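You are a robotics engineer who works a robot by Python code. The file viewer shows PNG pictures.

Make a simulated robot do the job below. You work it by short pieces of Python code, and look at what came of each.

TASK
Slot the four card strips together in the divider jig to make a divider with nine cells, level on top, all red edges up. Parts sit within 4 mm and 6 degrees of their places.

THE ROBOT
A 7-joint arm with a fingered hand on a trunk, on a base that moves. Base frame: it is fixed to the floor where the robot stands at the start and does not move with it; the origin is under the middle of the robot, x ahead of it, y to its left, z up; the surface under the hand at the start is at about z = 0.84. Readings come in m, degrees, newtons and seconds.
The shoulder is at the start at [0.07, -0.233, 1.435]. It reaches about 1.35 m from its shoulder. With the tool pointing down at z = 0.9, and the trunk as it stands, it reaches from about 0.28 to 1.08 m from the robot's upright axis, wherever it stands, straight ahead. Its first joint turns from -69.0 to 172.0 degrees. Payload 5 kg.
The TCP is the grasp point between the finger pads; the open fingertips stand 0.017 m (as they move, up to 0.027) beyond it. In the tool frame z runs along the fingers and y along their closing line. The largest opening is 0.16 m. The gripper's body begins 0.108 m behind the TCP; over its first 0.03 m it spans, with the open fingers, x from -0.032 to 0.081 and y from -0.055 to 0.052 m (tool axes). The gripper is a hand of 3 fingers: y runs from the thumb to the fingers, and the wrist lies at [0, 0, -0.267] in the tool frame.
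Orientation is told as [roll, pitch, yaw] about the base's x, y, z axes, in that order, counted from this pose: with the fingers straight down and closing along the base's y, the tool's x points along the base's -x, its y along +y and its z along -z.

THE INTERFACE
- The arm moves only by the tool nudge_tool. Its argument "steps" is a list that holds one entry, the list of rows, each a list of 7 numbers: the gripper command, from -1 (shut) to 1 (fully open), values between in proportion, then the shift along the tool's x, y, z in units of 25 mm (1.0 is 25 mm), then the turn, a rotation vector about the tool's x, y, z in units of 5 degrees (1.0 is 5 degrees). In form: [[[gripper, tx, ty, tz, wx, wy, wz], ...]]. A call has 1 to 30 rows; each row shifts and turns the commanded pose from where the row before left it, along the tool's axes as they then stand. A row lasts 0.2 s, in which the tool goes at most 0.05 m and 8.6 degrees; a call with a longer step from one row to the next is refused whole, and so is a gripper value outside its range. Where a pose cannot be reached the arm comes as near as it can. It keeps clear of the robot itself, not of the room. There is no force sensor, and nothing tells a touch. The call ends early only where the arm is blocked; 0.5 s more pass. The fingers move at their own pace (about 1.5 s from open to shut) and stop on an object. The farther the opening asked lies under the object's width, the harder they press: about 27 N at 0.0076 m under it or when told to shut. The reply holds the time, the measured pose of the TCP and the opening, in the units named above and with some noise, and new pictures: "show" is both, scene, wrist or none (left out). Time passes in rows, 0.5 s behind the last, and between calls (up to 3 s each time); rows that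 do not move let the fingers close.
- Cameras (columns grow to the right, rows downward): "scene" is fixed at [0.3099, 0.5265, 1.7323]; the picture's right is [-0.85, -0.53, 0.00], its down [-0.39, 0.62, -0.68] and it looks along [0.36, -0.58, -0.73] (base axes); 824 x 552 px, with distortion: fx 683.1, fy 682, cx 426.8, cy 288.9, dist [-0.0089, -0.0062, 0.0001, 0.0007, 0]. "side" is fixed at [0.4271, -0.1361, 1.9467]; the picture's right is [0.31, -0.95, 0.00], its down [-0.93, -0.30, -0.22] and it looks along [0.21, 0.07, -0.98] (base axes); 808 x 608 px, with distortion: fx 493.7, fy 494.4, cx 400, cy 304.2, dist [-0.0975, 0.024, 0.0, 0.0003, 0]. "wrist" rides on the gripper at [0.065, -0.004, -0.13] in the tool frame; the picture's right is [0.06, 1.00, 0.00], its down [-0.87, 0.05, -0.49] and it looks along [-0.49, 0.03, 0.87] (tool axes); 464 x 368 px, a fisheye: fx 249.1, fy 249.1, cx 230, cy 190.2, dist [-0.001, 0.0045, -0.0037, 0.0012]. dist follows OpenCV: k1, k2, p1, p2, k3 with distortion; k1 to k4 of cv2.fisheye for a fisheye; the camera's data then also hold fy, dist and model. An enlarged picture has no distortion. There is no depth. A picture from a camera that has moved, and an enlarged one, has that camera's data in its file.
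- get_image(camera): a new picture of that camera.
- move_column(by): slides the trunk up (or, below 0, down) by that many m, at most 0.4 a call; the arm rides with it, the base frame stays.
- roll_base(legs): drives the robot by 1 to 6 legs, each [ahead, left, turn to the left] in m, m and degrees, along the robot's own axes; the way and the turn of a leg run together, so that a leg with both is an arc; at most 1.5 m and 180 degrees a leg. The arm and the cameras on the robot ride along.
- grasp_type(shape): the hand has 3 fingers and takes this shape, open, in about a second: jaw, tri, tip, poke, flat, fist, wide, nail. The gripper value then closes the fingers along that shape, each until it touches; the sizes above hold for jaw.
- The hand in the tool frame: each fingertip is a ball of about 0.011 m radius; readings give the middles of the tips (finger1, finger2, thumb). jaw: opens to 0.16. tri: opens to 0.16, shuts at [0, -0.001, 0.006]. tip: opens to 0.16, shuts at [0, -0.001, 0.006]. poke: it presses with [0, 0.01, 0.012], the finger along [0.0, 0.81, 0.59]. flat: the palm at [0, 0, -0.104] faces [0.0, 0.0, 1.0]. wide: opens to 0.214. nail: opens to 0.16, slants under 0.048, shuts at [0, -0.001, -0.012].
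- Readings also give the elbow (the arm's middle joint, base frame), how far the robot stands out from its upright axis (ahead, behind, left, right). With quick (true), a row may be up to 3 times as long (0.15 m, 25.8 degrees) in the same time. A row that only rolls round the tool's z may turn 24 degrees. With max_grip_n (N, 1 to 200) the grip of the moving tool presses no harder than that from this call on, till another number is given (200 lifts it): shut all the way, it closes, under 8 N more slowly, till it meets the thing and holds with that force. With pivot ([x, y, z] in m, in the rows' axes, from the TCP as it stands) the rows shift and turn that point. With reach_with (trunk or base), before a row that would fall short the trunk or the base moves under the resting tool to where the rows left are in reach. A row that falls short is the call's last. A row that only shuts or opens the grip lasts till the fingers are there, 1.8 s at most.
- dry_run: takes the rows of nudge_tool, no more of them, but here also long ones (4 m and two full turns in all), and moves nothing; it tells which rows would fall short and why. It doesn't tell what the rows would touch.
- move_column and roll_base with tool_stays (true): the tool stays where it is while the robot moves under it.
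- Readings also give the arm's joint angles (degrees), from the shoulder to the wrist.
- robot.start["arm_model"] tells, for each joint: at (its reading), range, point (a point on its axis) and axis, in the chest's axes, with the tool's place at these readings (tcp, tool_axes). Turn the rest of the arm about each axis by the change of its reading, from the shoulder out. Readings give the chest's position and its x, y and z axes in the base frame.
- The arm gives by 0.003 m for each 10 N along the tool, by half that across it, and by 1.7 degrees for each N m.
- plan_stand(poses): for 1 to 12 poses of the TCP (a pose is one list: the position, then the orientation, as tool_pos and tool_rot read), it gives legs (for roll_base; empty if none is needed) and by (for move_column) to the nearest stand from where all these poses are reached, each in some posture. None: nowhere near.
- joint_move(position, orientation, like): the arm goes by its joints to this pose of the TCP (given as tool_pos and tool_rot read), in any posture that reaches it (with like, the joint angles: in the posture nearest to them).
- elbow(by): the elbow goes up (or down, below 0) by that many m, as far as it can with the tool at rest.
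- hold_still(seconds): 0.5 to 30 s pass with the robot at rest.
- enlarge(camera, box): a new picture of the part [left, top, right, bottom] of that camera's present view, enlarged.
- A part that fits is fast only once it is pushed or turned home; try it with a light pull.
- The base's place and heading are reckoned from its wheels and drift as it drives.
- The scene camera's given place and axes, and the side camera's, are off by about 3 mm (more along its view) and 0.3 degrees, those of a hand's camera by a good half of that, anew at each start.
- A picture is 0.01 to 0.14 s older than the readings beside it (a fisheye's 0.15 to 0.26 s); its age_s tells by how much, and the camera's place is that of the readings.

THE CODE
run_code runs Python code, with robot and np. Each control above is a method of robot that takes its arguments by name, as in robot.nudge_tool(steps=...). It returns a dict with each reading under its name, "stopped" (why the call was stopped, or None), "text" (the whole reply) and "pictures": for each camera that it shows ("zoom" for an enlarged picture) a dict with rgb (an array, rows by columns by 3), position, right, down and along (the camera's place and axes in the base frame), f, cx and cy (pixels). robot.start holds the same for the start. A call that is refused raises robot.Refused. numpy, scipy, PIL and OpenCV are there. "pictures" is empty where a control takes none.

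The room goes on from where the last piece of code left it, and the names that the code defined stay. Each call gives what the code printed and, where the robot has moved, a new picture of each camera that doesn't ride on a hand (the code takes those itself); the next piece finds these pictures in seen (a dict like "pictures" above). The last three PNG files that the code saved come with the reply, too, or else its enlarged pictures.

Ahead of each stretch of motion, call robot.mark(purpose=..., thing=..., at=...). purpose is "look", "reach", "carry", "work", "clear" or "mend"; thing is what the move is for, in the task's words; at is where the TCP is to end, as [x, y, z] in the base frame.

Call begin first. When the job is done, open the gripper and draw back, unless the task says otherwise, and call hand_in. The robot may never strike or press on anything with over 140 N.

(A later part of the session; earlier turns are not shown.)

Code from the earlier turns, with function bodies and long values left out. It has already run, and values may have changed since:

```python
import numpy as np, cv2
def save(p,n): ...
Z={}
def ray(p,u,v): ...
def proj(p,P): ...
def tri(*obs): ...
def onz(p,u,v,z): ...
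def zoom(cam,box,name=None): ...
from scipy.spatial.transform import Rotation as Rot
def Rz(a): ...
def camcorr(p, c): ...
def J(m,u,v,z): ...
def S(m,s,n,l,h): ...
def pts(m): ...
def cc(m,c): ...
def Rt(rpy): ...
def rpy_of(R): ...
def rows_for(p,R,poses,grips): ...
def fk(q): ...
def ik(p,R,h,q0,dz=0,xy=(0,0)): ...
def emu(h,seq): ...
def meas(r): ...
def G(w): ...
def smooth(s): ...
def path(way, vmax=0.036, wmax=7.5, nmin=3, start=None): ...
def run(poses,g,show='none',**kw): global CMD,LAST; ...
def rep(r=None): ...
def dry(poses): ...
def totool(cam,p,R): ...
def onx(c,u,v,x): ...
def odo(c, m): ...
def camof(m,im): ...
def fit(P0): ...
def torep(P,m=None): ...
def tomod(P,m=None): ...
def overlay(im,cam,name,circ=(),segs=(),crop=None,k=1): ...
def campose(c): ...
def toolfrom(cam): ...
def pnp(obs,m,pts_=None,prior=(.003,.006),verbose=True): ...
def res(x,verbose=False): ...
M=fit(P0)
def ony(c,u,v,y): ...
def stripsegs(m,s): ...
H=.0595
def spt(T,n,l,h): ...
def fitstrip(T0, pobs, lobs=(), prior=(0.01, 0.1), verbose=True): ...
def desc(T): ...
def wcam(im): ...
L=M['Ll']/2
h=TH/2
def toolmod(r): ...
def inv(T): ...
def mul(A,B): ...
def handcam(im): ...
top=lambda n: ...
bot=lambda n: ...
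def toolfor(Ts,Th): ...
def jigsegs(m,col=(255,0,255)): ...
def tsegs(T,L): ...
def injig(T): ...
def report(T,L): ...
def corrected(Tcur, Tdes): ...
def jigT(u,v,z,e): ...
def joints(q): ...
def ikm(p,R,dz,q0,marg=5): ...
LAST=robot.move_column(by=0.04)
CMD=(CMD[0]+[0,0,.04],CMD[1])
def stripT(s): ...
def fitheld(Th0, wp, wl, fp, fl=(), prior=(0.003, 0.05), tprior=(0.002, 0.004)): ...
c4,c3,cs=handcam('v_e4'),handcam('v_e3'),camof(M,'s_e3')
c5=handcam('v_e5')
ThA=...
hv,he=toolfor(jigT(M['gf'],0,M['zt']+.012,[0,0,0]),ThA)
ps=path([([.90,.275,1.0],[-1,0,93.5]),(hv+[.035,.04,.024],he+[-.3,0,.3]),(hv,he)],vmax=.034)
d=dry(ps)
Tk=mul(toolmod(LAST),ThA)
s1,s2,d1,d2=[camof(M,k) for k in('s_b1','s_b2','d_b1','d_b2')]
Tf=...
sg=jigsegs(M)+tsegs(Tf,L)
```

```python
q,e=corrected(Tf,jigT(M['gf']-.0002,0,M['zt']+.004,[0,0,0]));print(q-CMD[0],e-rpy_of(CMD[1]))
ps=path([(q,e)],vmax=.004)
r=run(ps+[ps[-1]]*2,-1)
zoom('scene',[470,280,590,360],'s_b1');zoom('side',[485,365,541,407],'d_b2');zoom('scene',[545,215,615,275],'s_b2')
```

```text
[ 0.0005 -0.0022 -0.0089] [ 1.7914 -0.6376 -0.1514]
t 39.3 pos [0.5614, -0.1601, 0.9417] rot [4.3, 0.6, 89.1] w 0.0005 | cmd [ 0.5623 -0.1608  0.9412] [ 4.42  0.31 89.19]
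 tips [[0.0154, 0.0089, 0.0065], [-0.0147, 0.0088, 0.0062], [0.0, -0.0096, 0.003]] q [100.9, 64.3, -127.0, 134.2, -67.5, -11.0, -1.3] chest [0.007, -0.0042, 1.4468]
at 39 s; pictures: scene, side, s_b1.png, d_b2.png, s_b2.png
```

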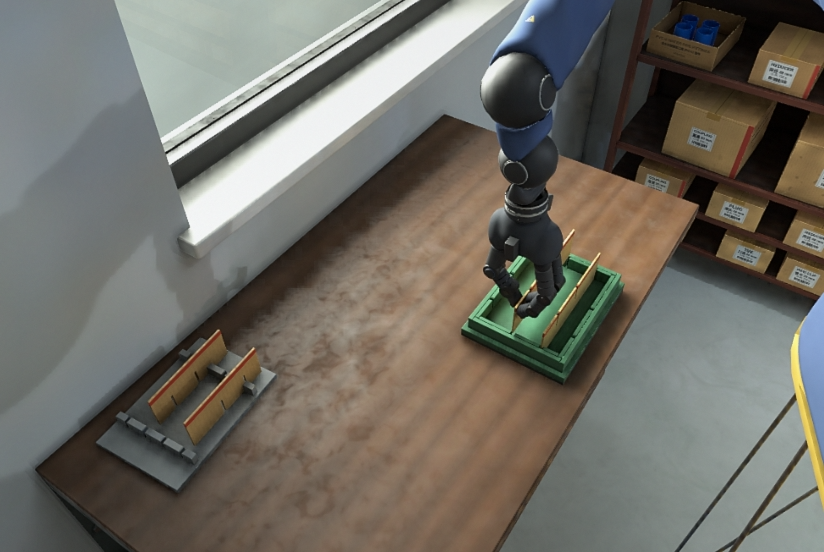

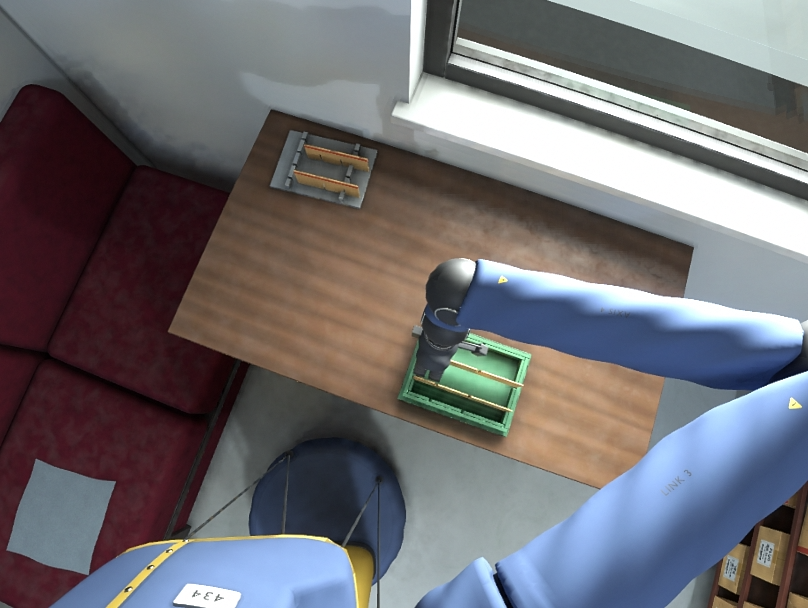

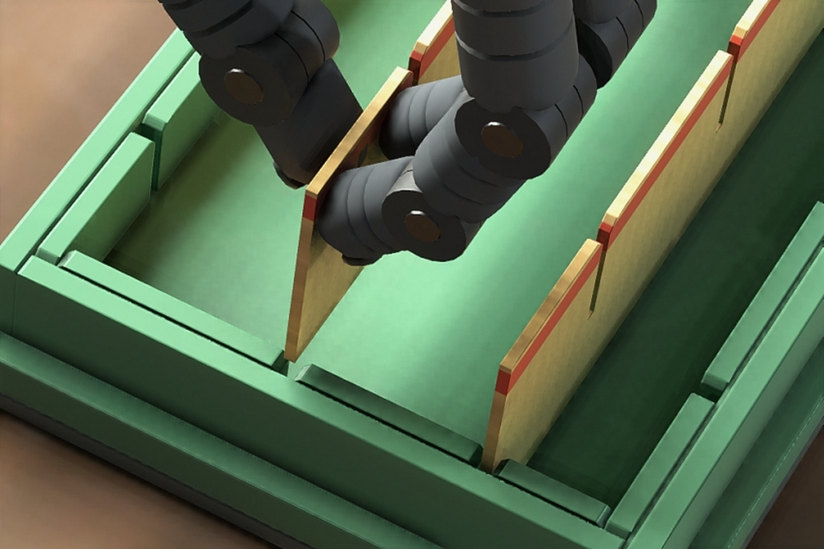

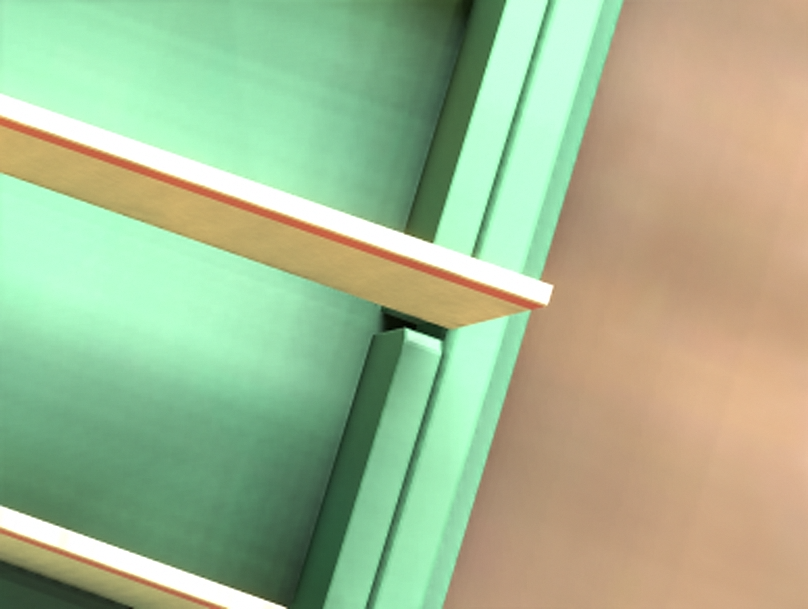

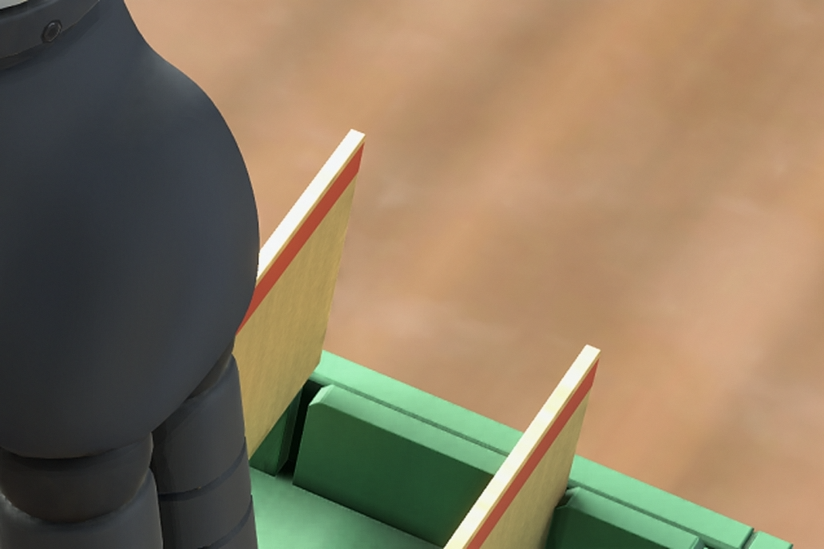

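```python
Tf=fitstrip(jigT(M['gf'],0,M['zt']+.004,[0,0,0]),[(s1,(h,L,H),306,189),(s1,(-h,L,H),317,195),(s1,(h,L,0),285,357),(s1,(-h,L,0),296,362),(s2,(h,-L,H),351,128),(s2,(-h,-L,H),365,134),(s2,(-h,-L,0),319,364,3),
 (d2,(h,-L,H),553,286),(d2,(-h,-L,H),548,306),(d2,(-h,-L,0),452,329,3)],[(d2,*top(h),5,96),(d2,*bot(-h),5,173)],prior=(.005,.01))
report(Tf,L)
sg=jigsegs(M)+tsegs(Tf,L)
overlay(Z['d_b2']['rgb'],d2,'ov2.png',[],sg,crop=(300,200,600,450),k=3)
overlay(Z['s_b1']['rgb'],s1,'ov3.png',[],sg,crop=(180,130,420,420),k=3)
```

```text
res [ 0.3  0.   0.8 -0.4 -0.8  0.3 -0.5  0.5  0.9  0.4  1.3  0.3  0.4 -0.7
  0.5 -0.7 -0.1 -0.5 -0.2 -0.2 -0.5  0.4] 
sd [0.0002 0.0002 0.0003 0.002  0.0035 0.0013]
jig frame (array([ 0.0103, -0.    ,  0.8882]), array([-0.2 ,  0.06,  0.29]))
 end 1 bottom [  9.7391 107.6434 887.8775] top [  9.8053 107.8471 947.3771]
 end -1 bottom [  10.8193 -107.6472  888.6133] top [  10.8855 -107.4435  948.1129]
 grooves u -41.79257437351711 10.201944263009404 v 57.61227155624616 -14.10249773553671 inner half 78.3292564680233 108.14372194880953 zt 883.5047054007721 zf 859.7539876578484
at 39 s; pictures: ov2.png, ov3.png
```

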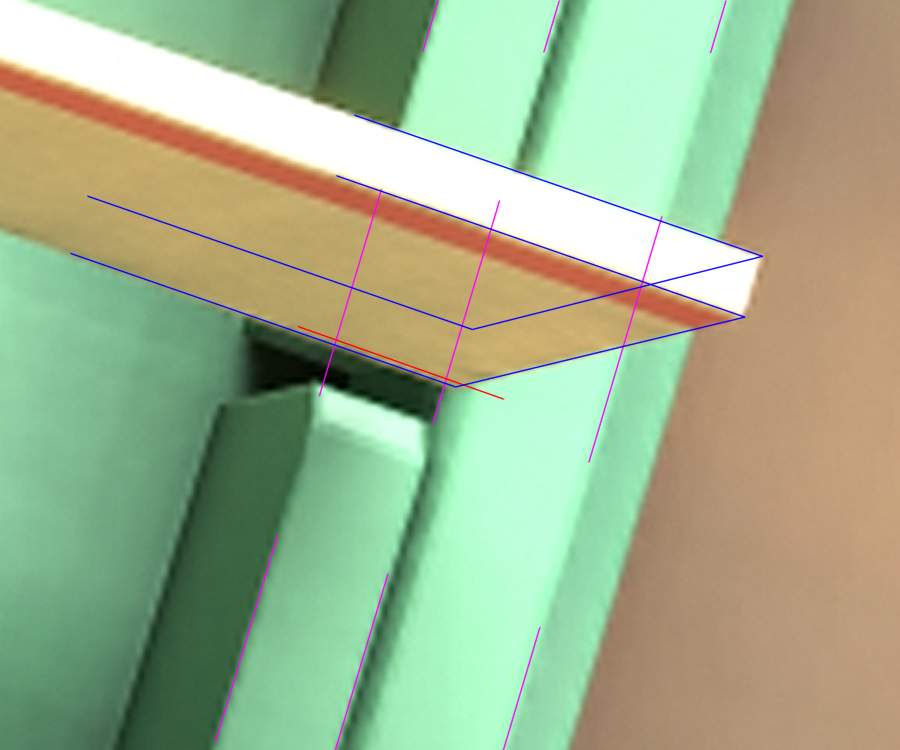

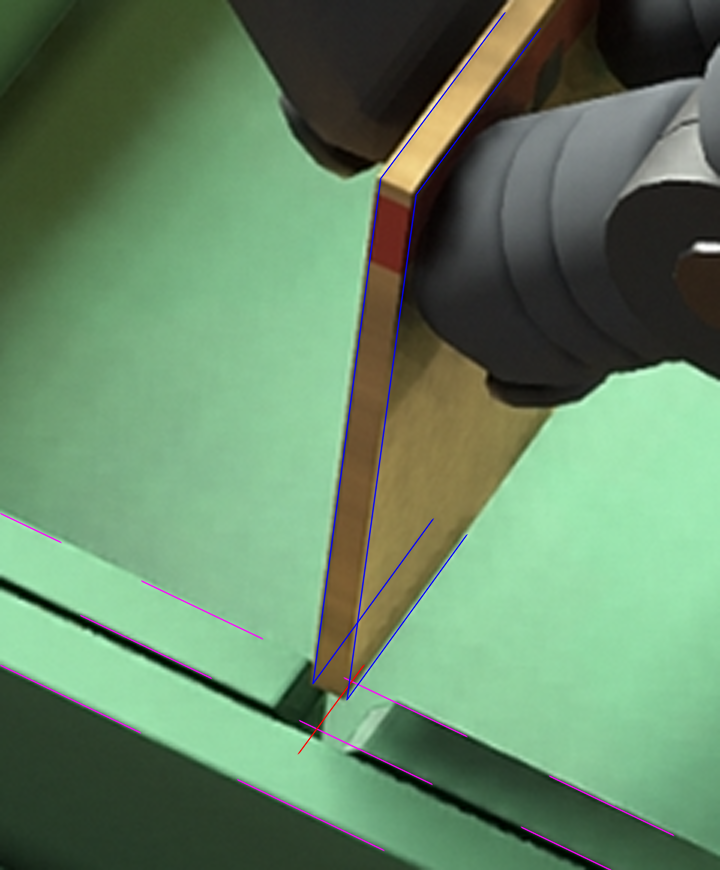

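```python
q,e=corrected(Tf,jigT(M['gf']-.0001,0,M['zt']-.007,[0,0,0.03]));print(q-CMD[0],e-rpy_of(CMD[1]))
ps=path([(np.r_[q[:2],CMD[0][2]-.002],e),(q,e)],vmax=.0035)
r=run(ps+[ps[-1]],-1)
zoom('scene',[470,280,590,360],'s_b1');zoom('side',[485,365,541,407],'d_b2');zoom('scene',[545,215,615,275],'s_b2')
sg=tsegs(jigT(M['gf'],0,M['zt']-.007,[0,0,0]),L)
overlay(Z['d_b2']['rgb'],d2,'ov1.png',[],sg,crop=(300,200,600,450),k=2)
overlay(Z['s_b1']['rgb'],s1,'ov2.png',[],sg,crop=(180,130,420,420),k=2)
overlay(Z['s_b2']['rgb'],s2,'ov3.png',[],sg,crop=(200,100,640,500),k=2)
```

```text
[ 0.0001 -0.0002 -0.0115] [-0.0655 -0.1956 -0.2576]
t 40.5 pos [0.5625, -0.16, 0.9307] rot [4.3, 0.7, 89.1] w 0.0004 | cmd [ 0.5624 -0.1609  0.9297] [ 4.35  0.11 88.93]
 tips [[0.0154, 0.0089, 0.0065], [-0.0147, 0.0088, 0.0062], [0.0, -0.0096, 0.003]] q [99.5, 64.6, -125.3, 134.0, -68.4, -11.1, -1.4] chest [0.0062, -0.0056, 1.4364]
at 41 s; pictures: scene, side, ov1.png, ov2.png, ov3.png
```

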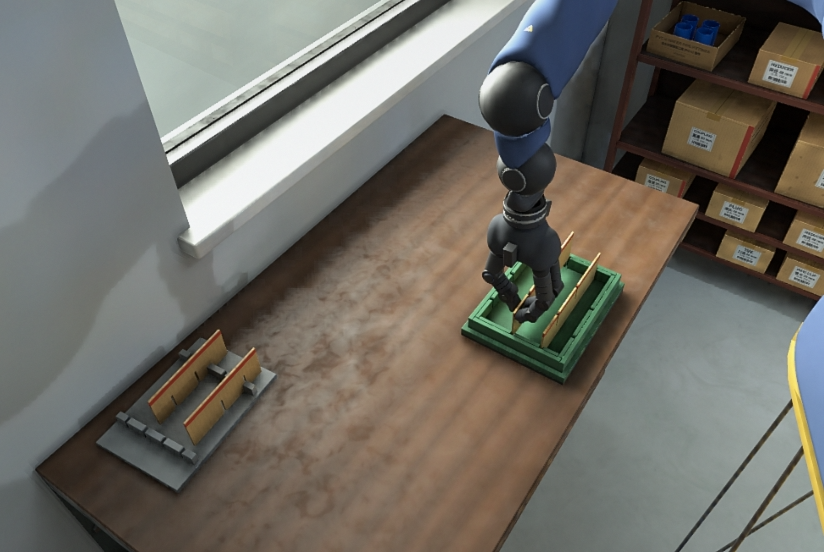

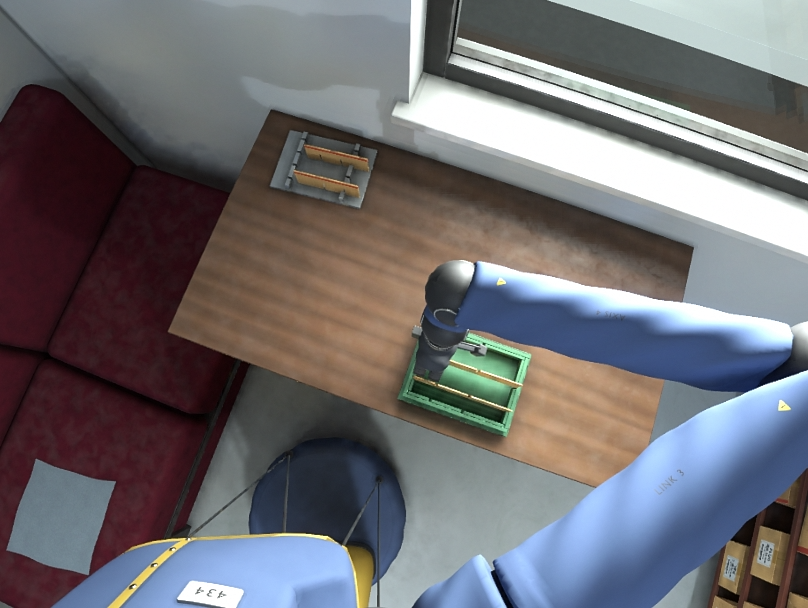

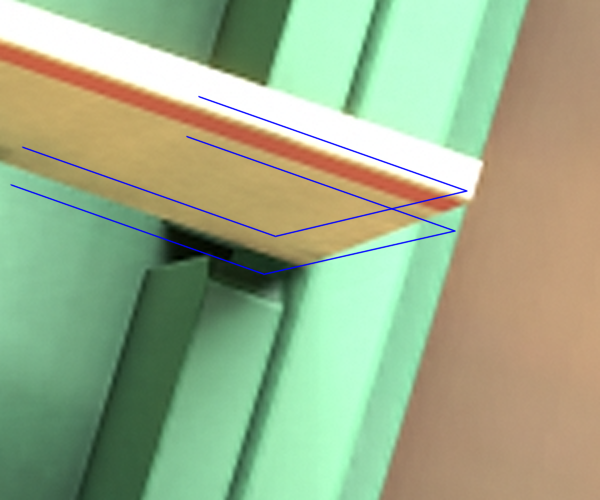

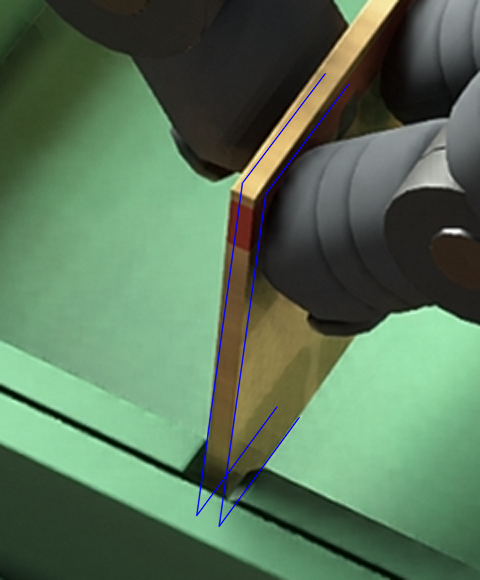

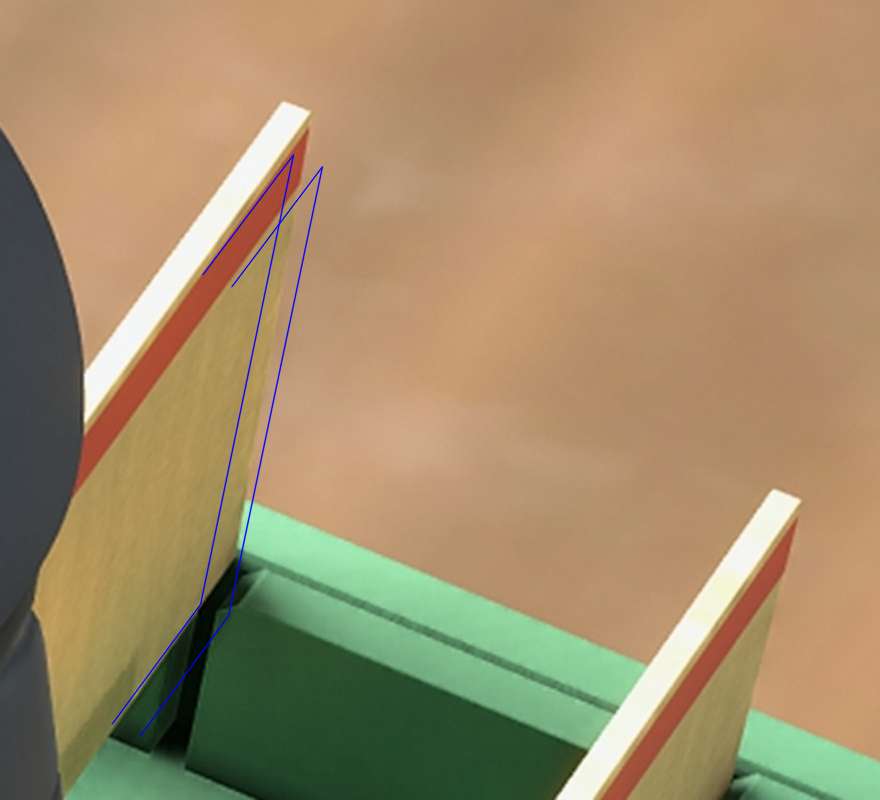

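```python
Tf=fitstrip(jigT(M['gf'],0,M['zt']-.003,[-2,0,0]),[(s1,(h,L,H),295.5,224.5),(s1,(-h,L,H),306.5,230),(s2,(h,-L,H),341.5,150.5),(s2,(-h,-L,H),355.5,156),(s2,(-h,-L,0),318,379,3),
 (d2,(h,-L,H),541.5,280.5),(d2,(-h,-L,H),536,300),(d2,(-h,-L,0),451,333,3)],[(d2,*top(h),302,200),(d2,*bot(-h),302,279),(s1,(h,L,0),(h,L,H),283,355),(s1,(-h,L,0),(-h,L,H),294,365)],prior=(.005,.03))
report(Tf,L)
zoom('side',[505,378,529,396],'d_b3');zoom('scene',[560,245,584,263],'s_b3')
print(proj(camof(M,'d_b3'),spt(Tf,-h,-L,0)),proj(camof(M,'s_b3'),spt(Tf,-h,-L,0)))
zoom('wrist',[200,0,280,90],'v_e6')
```

```text
res [ 0.1  0.1  0.5 -0.   0.4  0.2  0.8  0.3 -0.2 -0.4  0.  -0.4 -0.2  0.
  0.2 -0.5 -1.4  0.6  0.2  0.3] 
sd [0.0002 0.0002 0.0003 0.0021 0.004  0.0012]
jig frame (array([ 0.0107, -0.0014,  0.8793]), array([-2.03,  0.64,  0.17]))
 end 1 bottom [ 10.3801 106.2275 875.4719] top [ 11.0342 108.3397 934.9308]
 end -1 bottom [  11.1026 -108.9304  883.1075] top [  11.7567 -106.8182  942.5664]
 grooves u -41.79257437351711 10.201944263009404 v 57.61227155624616 -14.10249773553671 inner half 78.3292564680233 108.14372194880953 zt 883.5047054007721 zf 859.7539876578484
[[395.198  318.7553]] [[377.0876 308.8916]]
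at 41 s; pictures: d_b3.png, s_b3.png, v_e6.png
```

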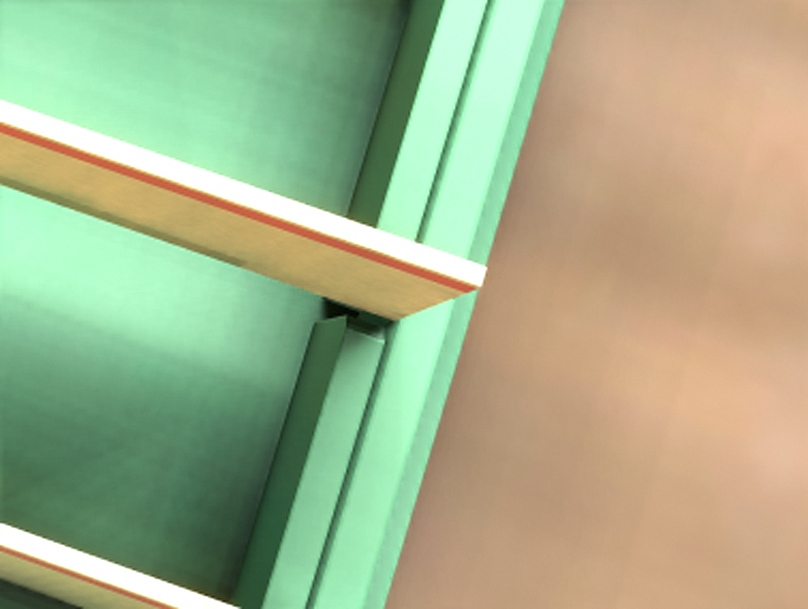

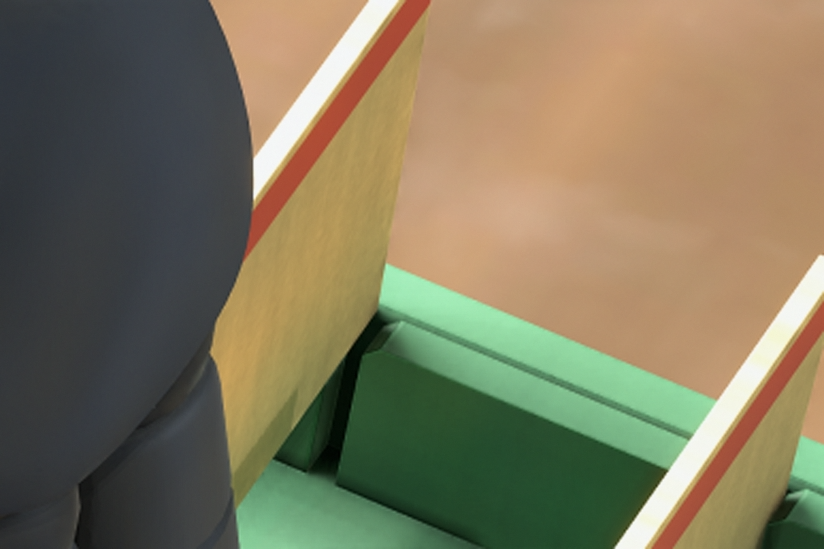

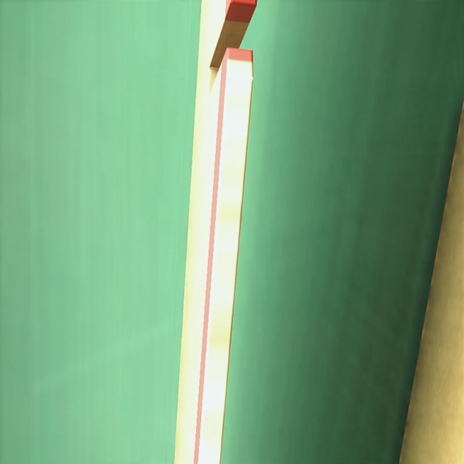

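```python
robot.mark(purpose='mend',thing='second long card strip',at=[0.562,-0.159,0.932])
Td=jigT(M['gf']-.0001,.0004,.8793+.0016,[-1.85,0.2,0.0])
Tfree=mul(Tf,(np.array([0,0,-.0004]),Rot.from_euler('x',.2,degrees=True).as_matrix()))  # allow for the arm's spring-back
q,e=corrected(Tfree,Td);print(q-CMD[0],e-rpy_of(CMD[1]))
ps=path([(CMD[0]+[0,.0003,.0015],rpy_of(CMD[1])),(q,e)],vmax=.002)
r=run(ps+[ps[-1]]*2,-1)
zoom('scene',[470,280,590,360],'s_b1');zoom('side',[485,365,541,407],'d_b2');zoom('scene',[545,215,615,275],'s_b2')
```

```text
[-0.0007  0.0018  0.002 ] [-0.4364  0.018  -0.1706]
t 41.8 pos [0.561, -0.1597, 0.9319] rot [3.8, 0.2, 88.5] w 0.0004 | cmd [ 0.5617 -0.1591  0.9317] [ 3.92  0.13 88.76]
 tips [[0.0154, 0.0089, 0.0065], [-0.0147, 0.0088, 0.0062], [0.0, -0.0096, 0.003]] q [99.4, 64.9, -125.1, 134.5, -68.2, -11.9, -0.8] chest [0.0072, -0.0057, 1.4355]
at 42 s; pictures: scene, side, s_b1.png, d_b2.png, s_b2.png
```

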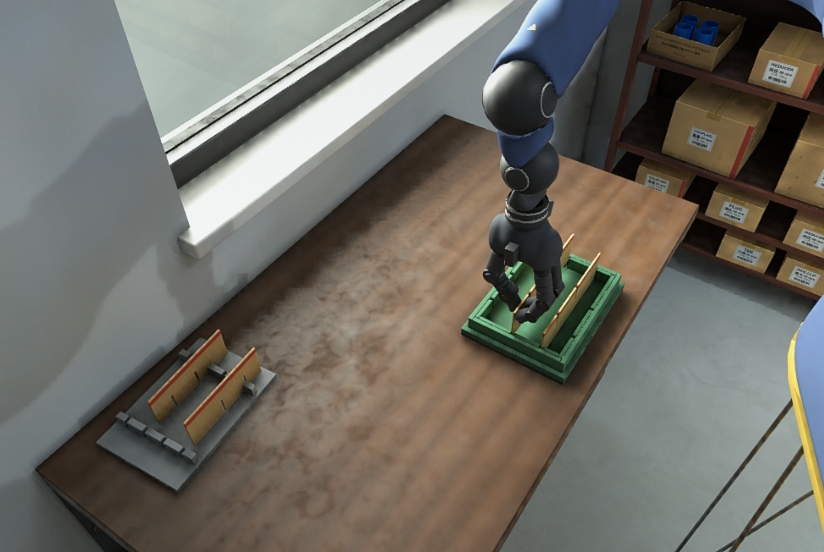

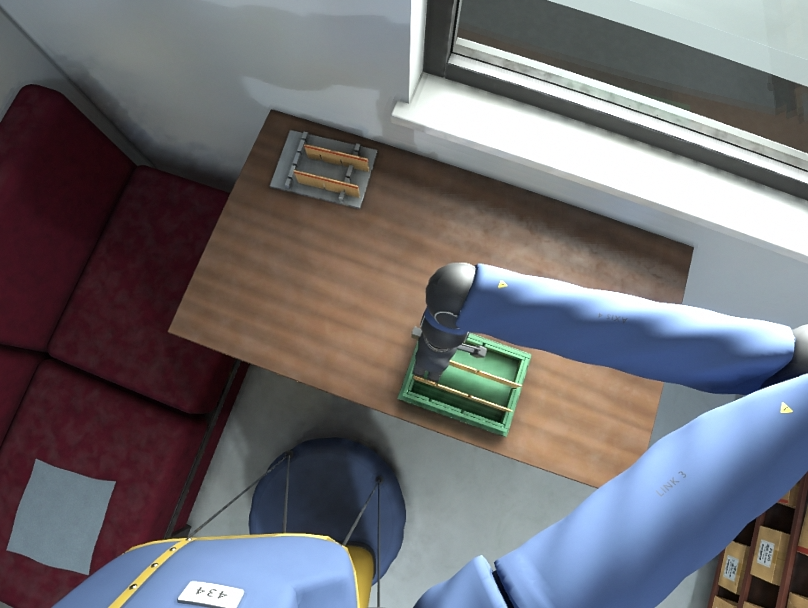

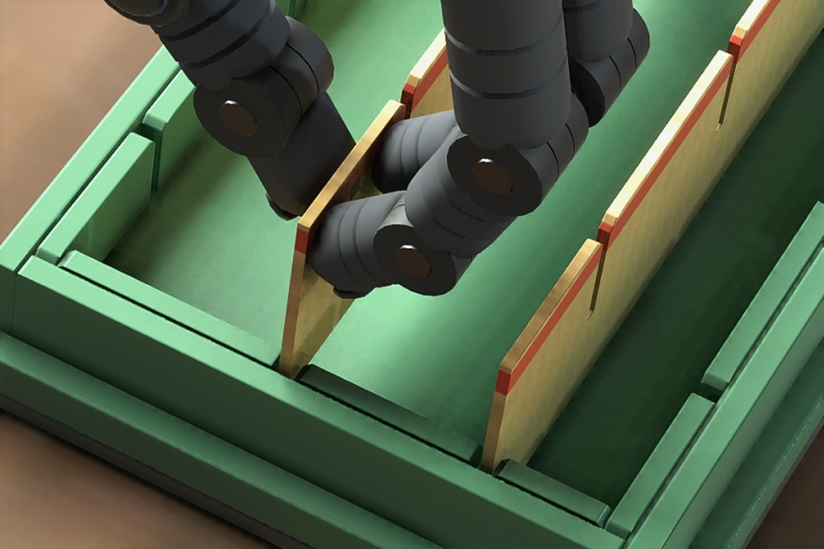

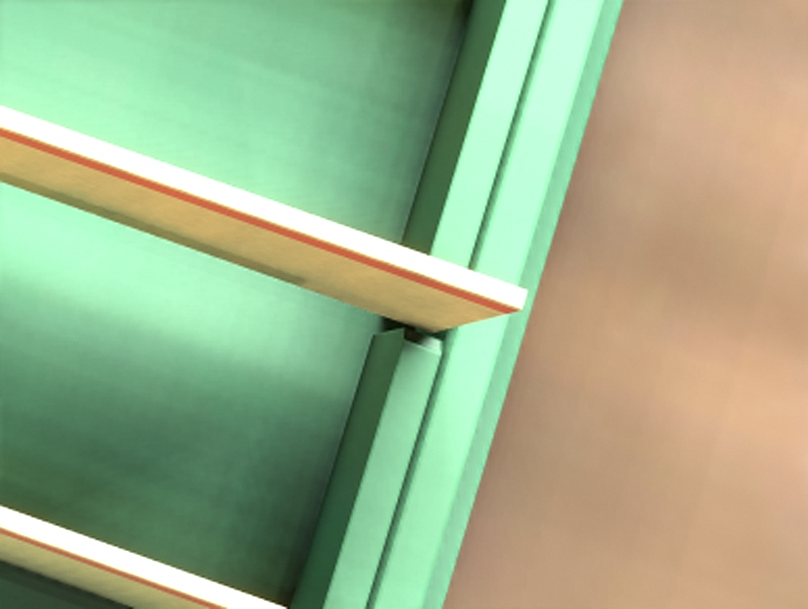

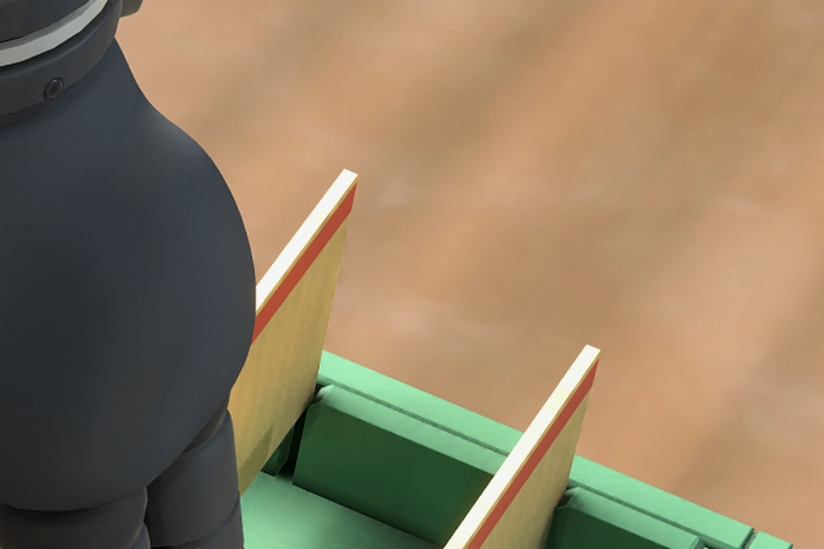

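```python
Tf=fitstrip(Tf,[(s1,(h,L,H),298,222),(s1,(-h,L,H),309,228),(s2,(h,-L,H),344,168.5),(s2,(-h,-L,H),358,174),
 (d2,(h,-L,H),527.5,290),(d2,(-h,-L,H),522,310)],[(d2,*top(h),5,106),(d2,*bot(-h),5,182),(d2,*bot(-h),350,304),(s1,(h,L,0),(h,L,H),281,355),(s1,(-h,L,0),(-h,L,H),293,365),(s2,(-h,-L,0),(-h,-L,H),323,352)],prior=(.005,.03))
report(Tf,L)
```

```text
res [ 0.   0.3  0.5 -0.1  0.5  0.   0.8  0.2  0.3 -0.7  0.  -0.6  0.1  0.7
  0.   0.2  1.1  0.1] 
sd [0.0002 0.0002 0.0004 0.0022 0.0033 0.0012]
jig frame (array([0.0103, 0.001 , 0.8787]), array([-0.6 , -0.02,  0.05]))
 end 1 bottom [ 10.1591 108.6282 877.601 ] top [ 10.1348 109.2475 937.0978]
 end -1 bottom [  10.3546 -106.6546  879.8417] top [  10.3303 -106.0353  939.3385]
 grooves u -41.79257437351711 10.201944263009404 v 57.61227155624616 -14.10249773553671 inner half 78.3292564680233 108.14372194880953 zt 883.5047054007721 zf 859.7539876578484
at 42 s; pictures: none, as the robot has not moved
```

```python
robot.mark(purpose='carry',thing='second long card strip',at=[0.562,-0.16,0.913])
q1,e1=corrected(Tf,jigT(M['gf'],.0005,.8745,[0,0,0.03]));q,e=corrected(Tf,jigT(M['gf'],.0005,M['zf']+.0002,[0,0,0.03]));print(q-CMD[0],e-rpy_of(CMD[1]))
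ps=path([(q1,e1),(q,e)],vmax=.004)
r=run(ps+[ps[-1]],-1)
zoom('scene',[470,280,590,360],'s_b1');zoom('side',[485,365,541,407],'d_b2');zoom('scene',[545,215,615,275],'s_b2')
sg=tsegs(jigT(M['gf'],0,M['zf'],[0,0,0]),L)+tsegs(jigT(M['gn'],0,M['zf'],[0,0,0]),L)
overlay(Z['d_b2']['rgb'],d2,'ov1.png',[],sg,crop=(300,200,600,450),k=2)
overlay(Z['s_b1']['rgb'],s1,'ov2.png',[],sg,crop=(180,180,620,520),k=2)
overlay(Z['s_b2']['rgb'],s2,'ov3.png',[],sg,crop=(200,100,640,500),k=2)
```

```text
[-0.     -0.001  -0.0179] [ 0.0226 -0.5963 -0.0222]
t 43.3 pos [0.5607, -0.1612, 0.9155] rot [3.8, -0.3, 88.6] w 0.0004 | cmd [ 0.5616 -0.1602  0.9138] [ 3.94 -0.46 88.73]
 tips [[0.0154, 0.0089, 0.0065], [-0.0147, 0.0088, 0.0062], [0.0, -0.0096, 0.003]] q [97.4, 65.1, -125.3, 133.4, -66.5, -13.2, -2.5] chest [0.0073, -0.0056, 1.4355]
at 43 s; pictures: scene, side, ov1.png, ov2.png, ov3.png
```

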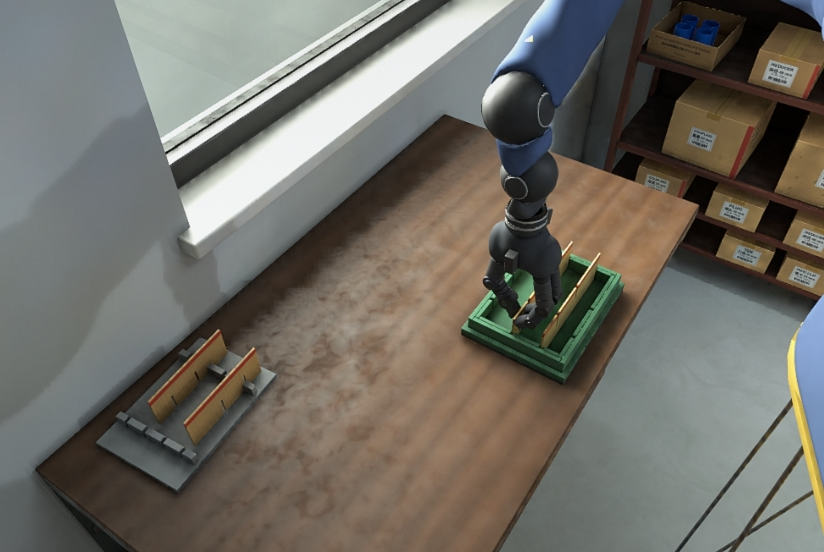

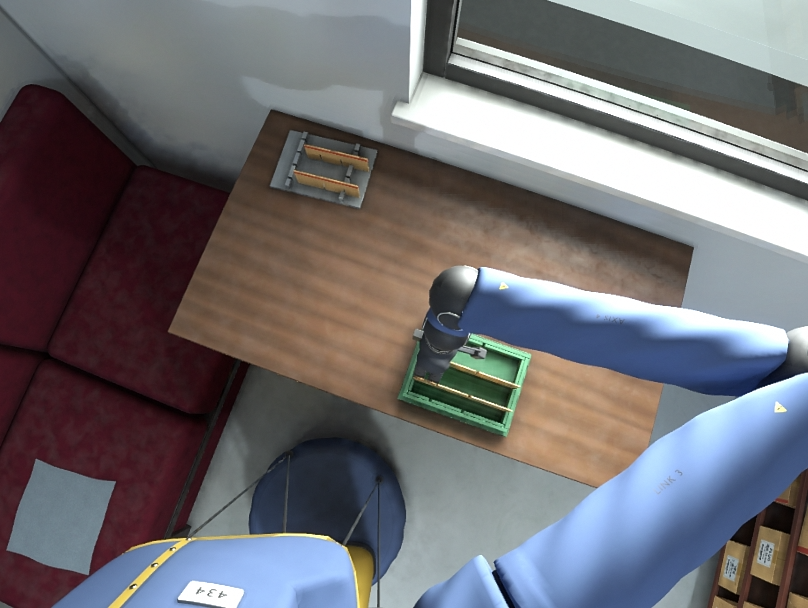

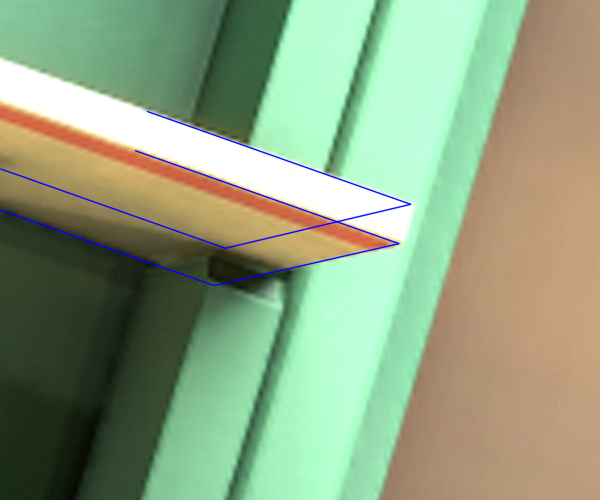

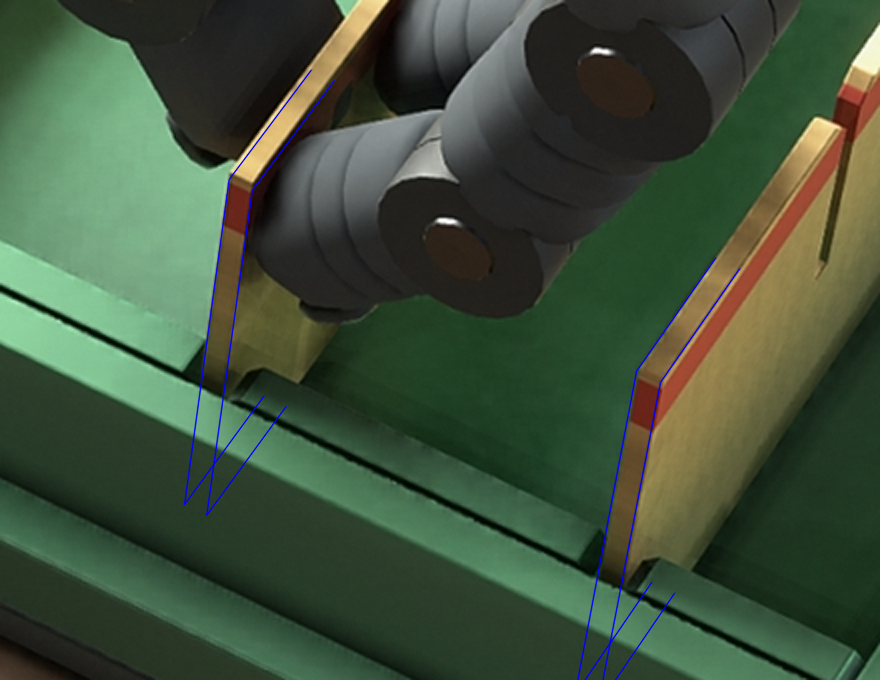

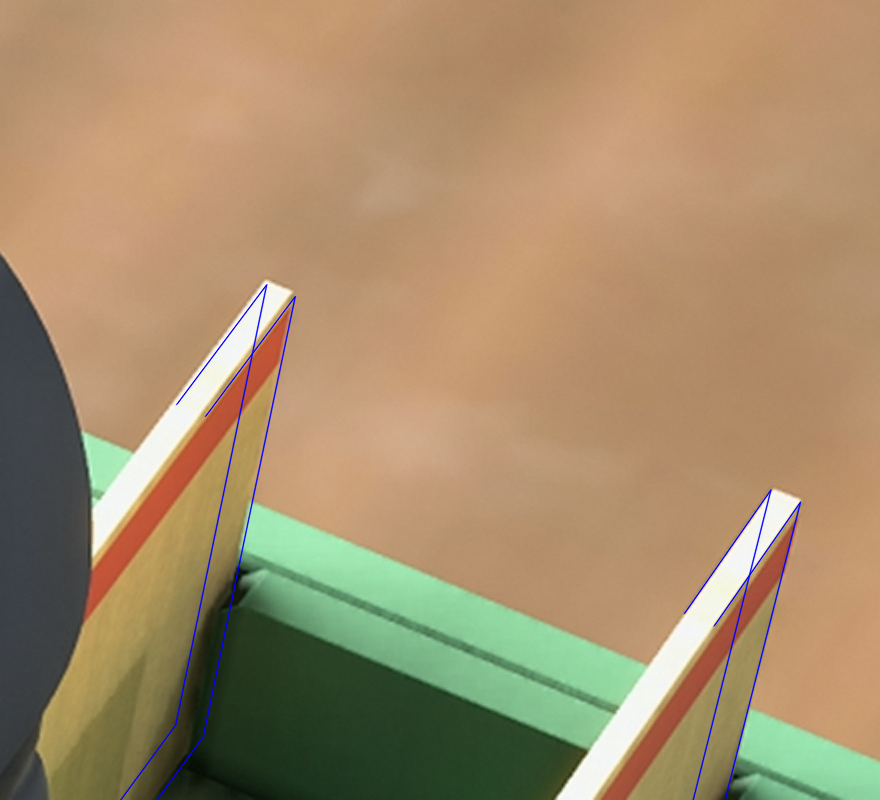

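```python
a=zoom('scene',[135,320,275,450],'s_r5');b=zoom('side',[285,138,375,205],'d_r5')
Ls=M['Ls']/2
for im in('s_r5','d_r5'):
    c=camof(M,im);sg=stripsegs(M,'B')+stripsegs(M,'D')
    overlay(Z[im]['rgb'],c,im+'o.png',[],sg,k=1.5)
```

```text
at 43 s; pictures: d_r5.png, s_r5o.png, d_r5o.png
```

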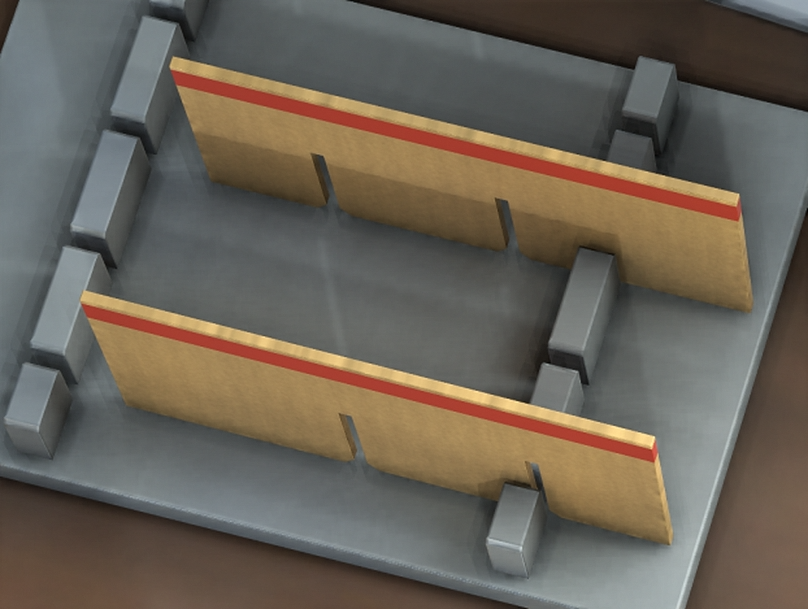

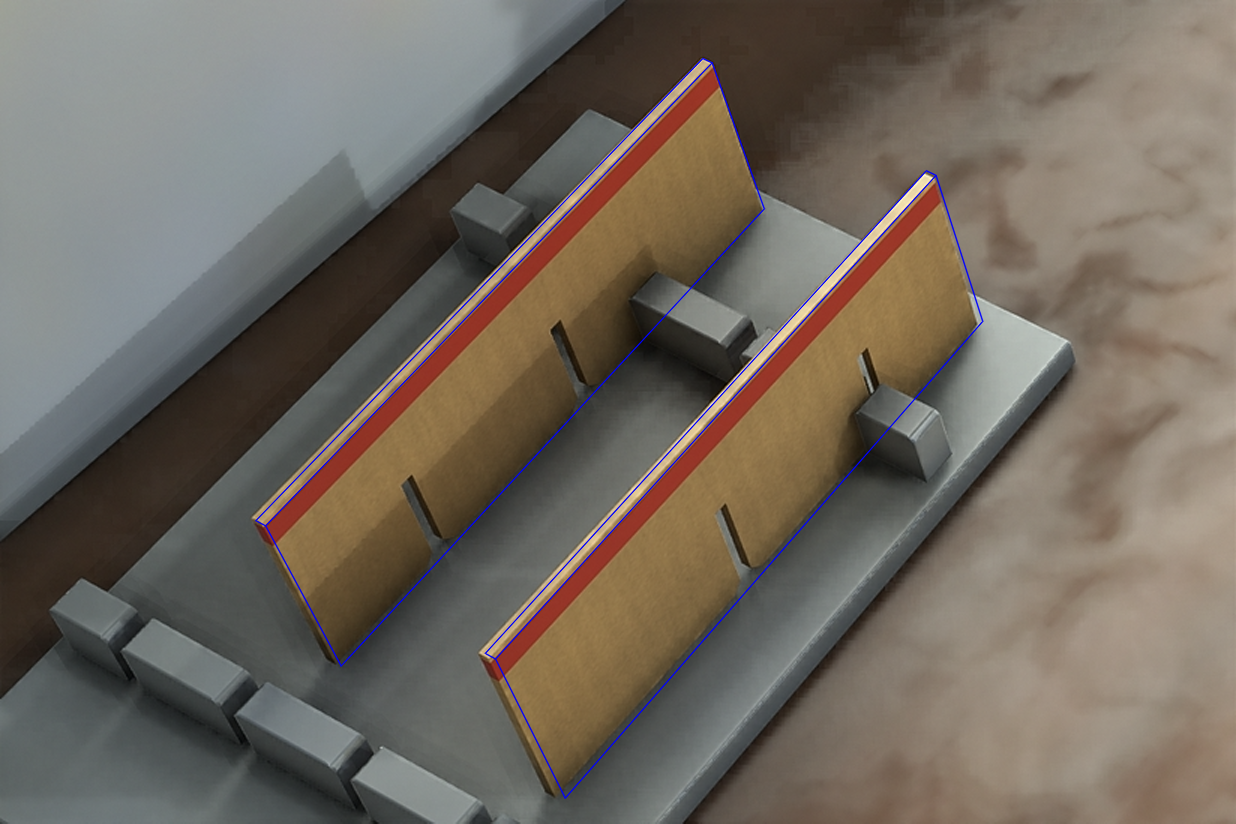

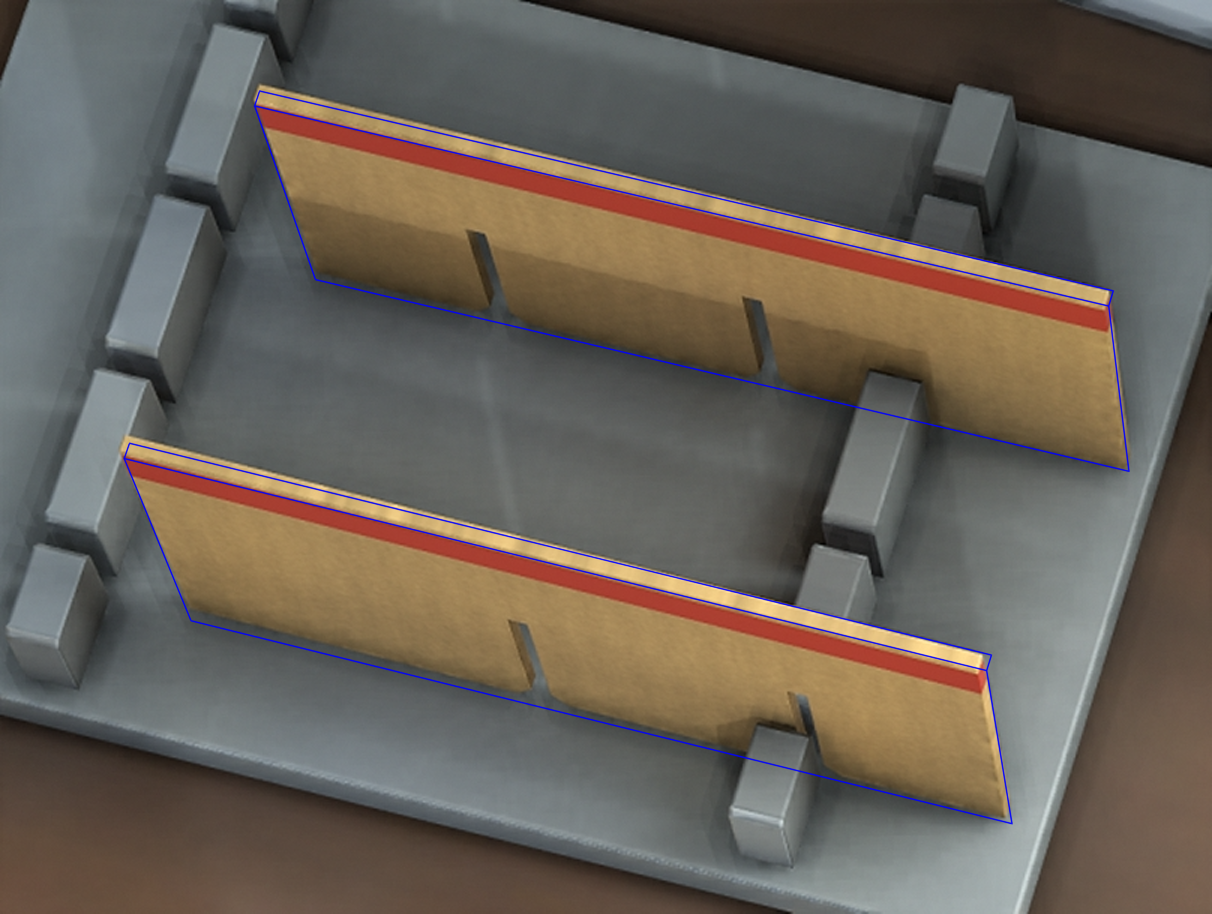

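```python
cs,cd=camof(M,'s_r5'),camof(M,'d_r5');Hh=M['H']
TB=fitstrip(stripT('B'),[(cd,(0,Ls,Hh),171.5,64),(cd,(0,-Ls,Hh),739,200),(cd,(-h,Ls,0),210,181,4),(cd,(-h,-Ls,0),752,311,4),(cs,(0,Ls,Hh),171.5,347),(cs,(0,-Ls,Hh),471,40.5)],prior=(.001,.01))
TD=fitstrip(stripT('D'),[(cd,(0,Ls,Hh),83,297),(cd,(0,-Ls,Hh),654,442),(cd,(-h,Ls,0),127,405,4),(cd,(-h,-Ls,0),673,545,4),(cs,(0,Ls,Hh),324,438),(cs,(0,-Ls,Hh),620.5,116)],prior=(.001,.01))
print(desc(TB),desc(TD))
gD=torep(spt(TD,0,.043,Hh));yD=desc(TD)[1][2]-M['oa']+90
eD=np.array([4.3,0,yD]);RD=Rt(eD)
# the strip's top edge is to lie at tool [0,-0.0005,-0.003]; the arm lands about 1 mm short in x here
pD=gD-RD@np.array([0,-.0003,-.003])+[.0008,0,0];print(gD,pD,eD)
robot.mark(purpose='clear',thing='second long card strip',at=[0.562,-0.16,0.955])
up=CMD[0]+[0.001,0,.038];e=rpy_of(CMD[1])
ps=path([(up,e),(up+[.05,.06,.02],e+[0,0,1]),(pD+[-.035,-.04,.062],eD),(pD+[.0025,0,.032],eD),(pD,eD)],vmax=.034)
# finer steps for the last stretch
k=next(i for i,(q,Q) in enumerate(ps) if np.linalg.norm(q-pD)<.036)
ps=ps[:k]+path([(pD+[.002,0,.026],eD),(pD,eD)],vmax=.011,start=ps[k-1])
print(len(ps),dry(ps))
for q,Q in ps[-9:]: print(q-pD)
```

```text
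res [-0.3 -0.5  0.4 -0.4 -0.   0.6 -0.1  0.7  0.4  0.5  0.4 -0. ] 
sd [0.0006 0.0004 0.0006 0.0057 0.0087 0.0044]
res [-0.4  0.1  0.9 -0.  -0.1  1.1 -0.2  0.8 -0.4 -0.1 -0.2 -0.1] 
sd [0.0006 0.0004 0.0006 0.0061 0.0096 0.0043]
(array([0.9477, 0.1925, 0.8489]), array([0.07, 0.26, 3.37])) (array([0.876 , 0.1905, 0.8491]), array([-0.26,  0.81,  2.65]))
[0.8741 0.2381 0.9077] [0.8744 0.2381 0.9048] [ 4.3     0.     92.8547]
25 every row is in reach
fingertips at the last pose, as now bent (base frame): [[0.866, 0.223, 0.9], [0.865, 0.253, 0.9], [0.885, 0.239, 0.901]]
[-0.0433 -0.0496  0.0624]
[-0.0226 -0.0263  0.0584]
[-0.001  -0.0036  0.0416]
[-0.     -0.0025  0.0383]
[ 0.0015 -0.0006  0.0316]
[0.002  0.     0.0212]
[0.0016 0.     0.0107]
[0.0007 0.     0.0036]
[0. 0. 0.]
at 43 s; pictures: scene, side
```

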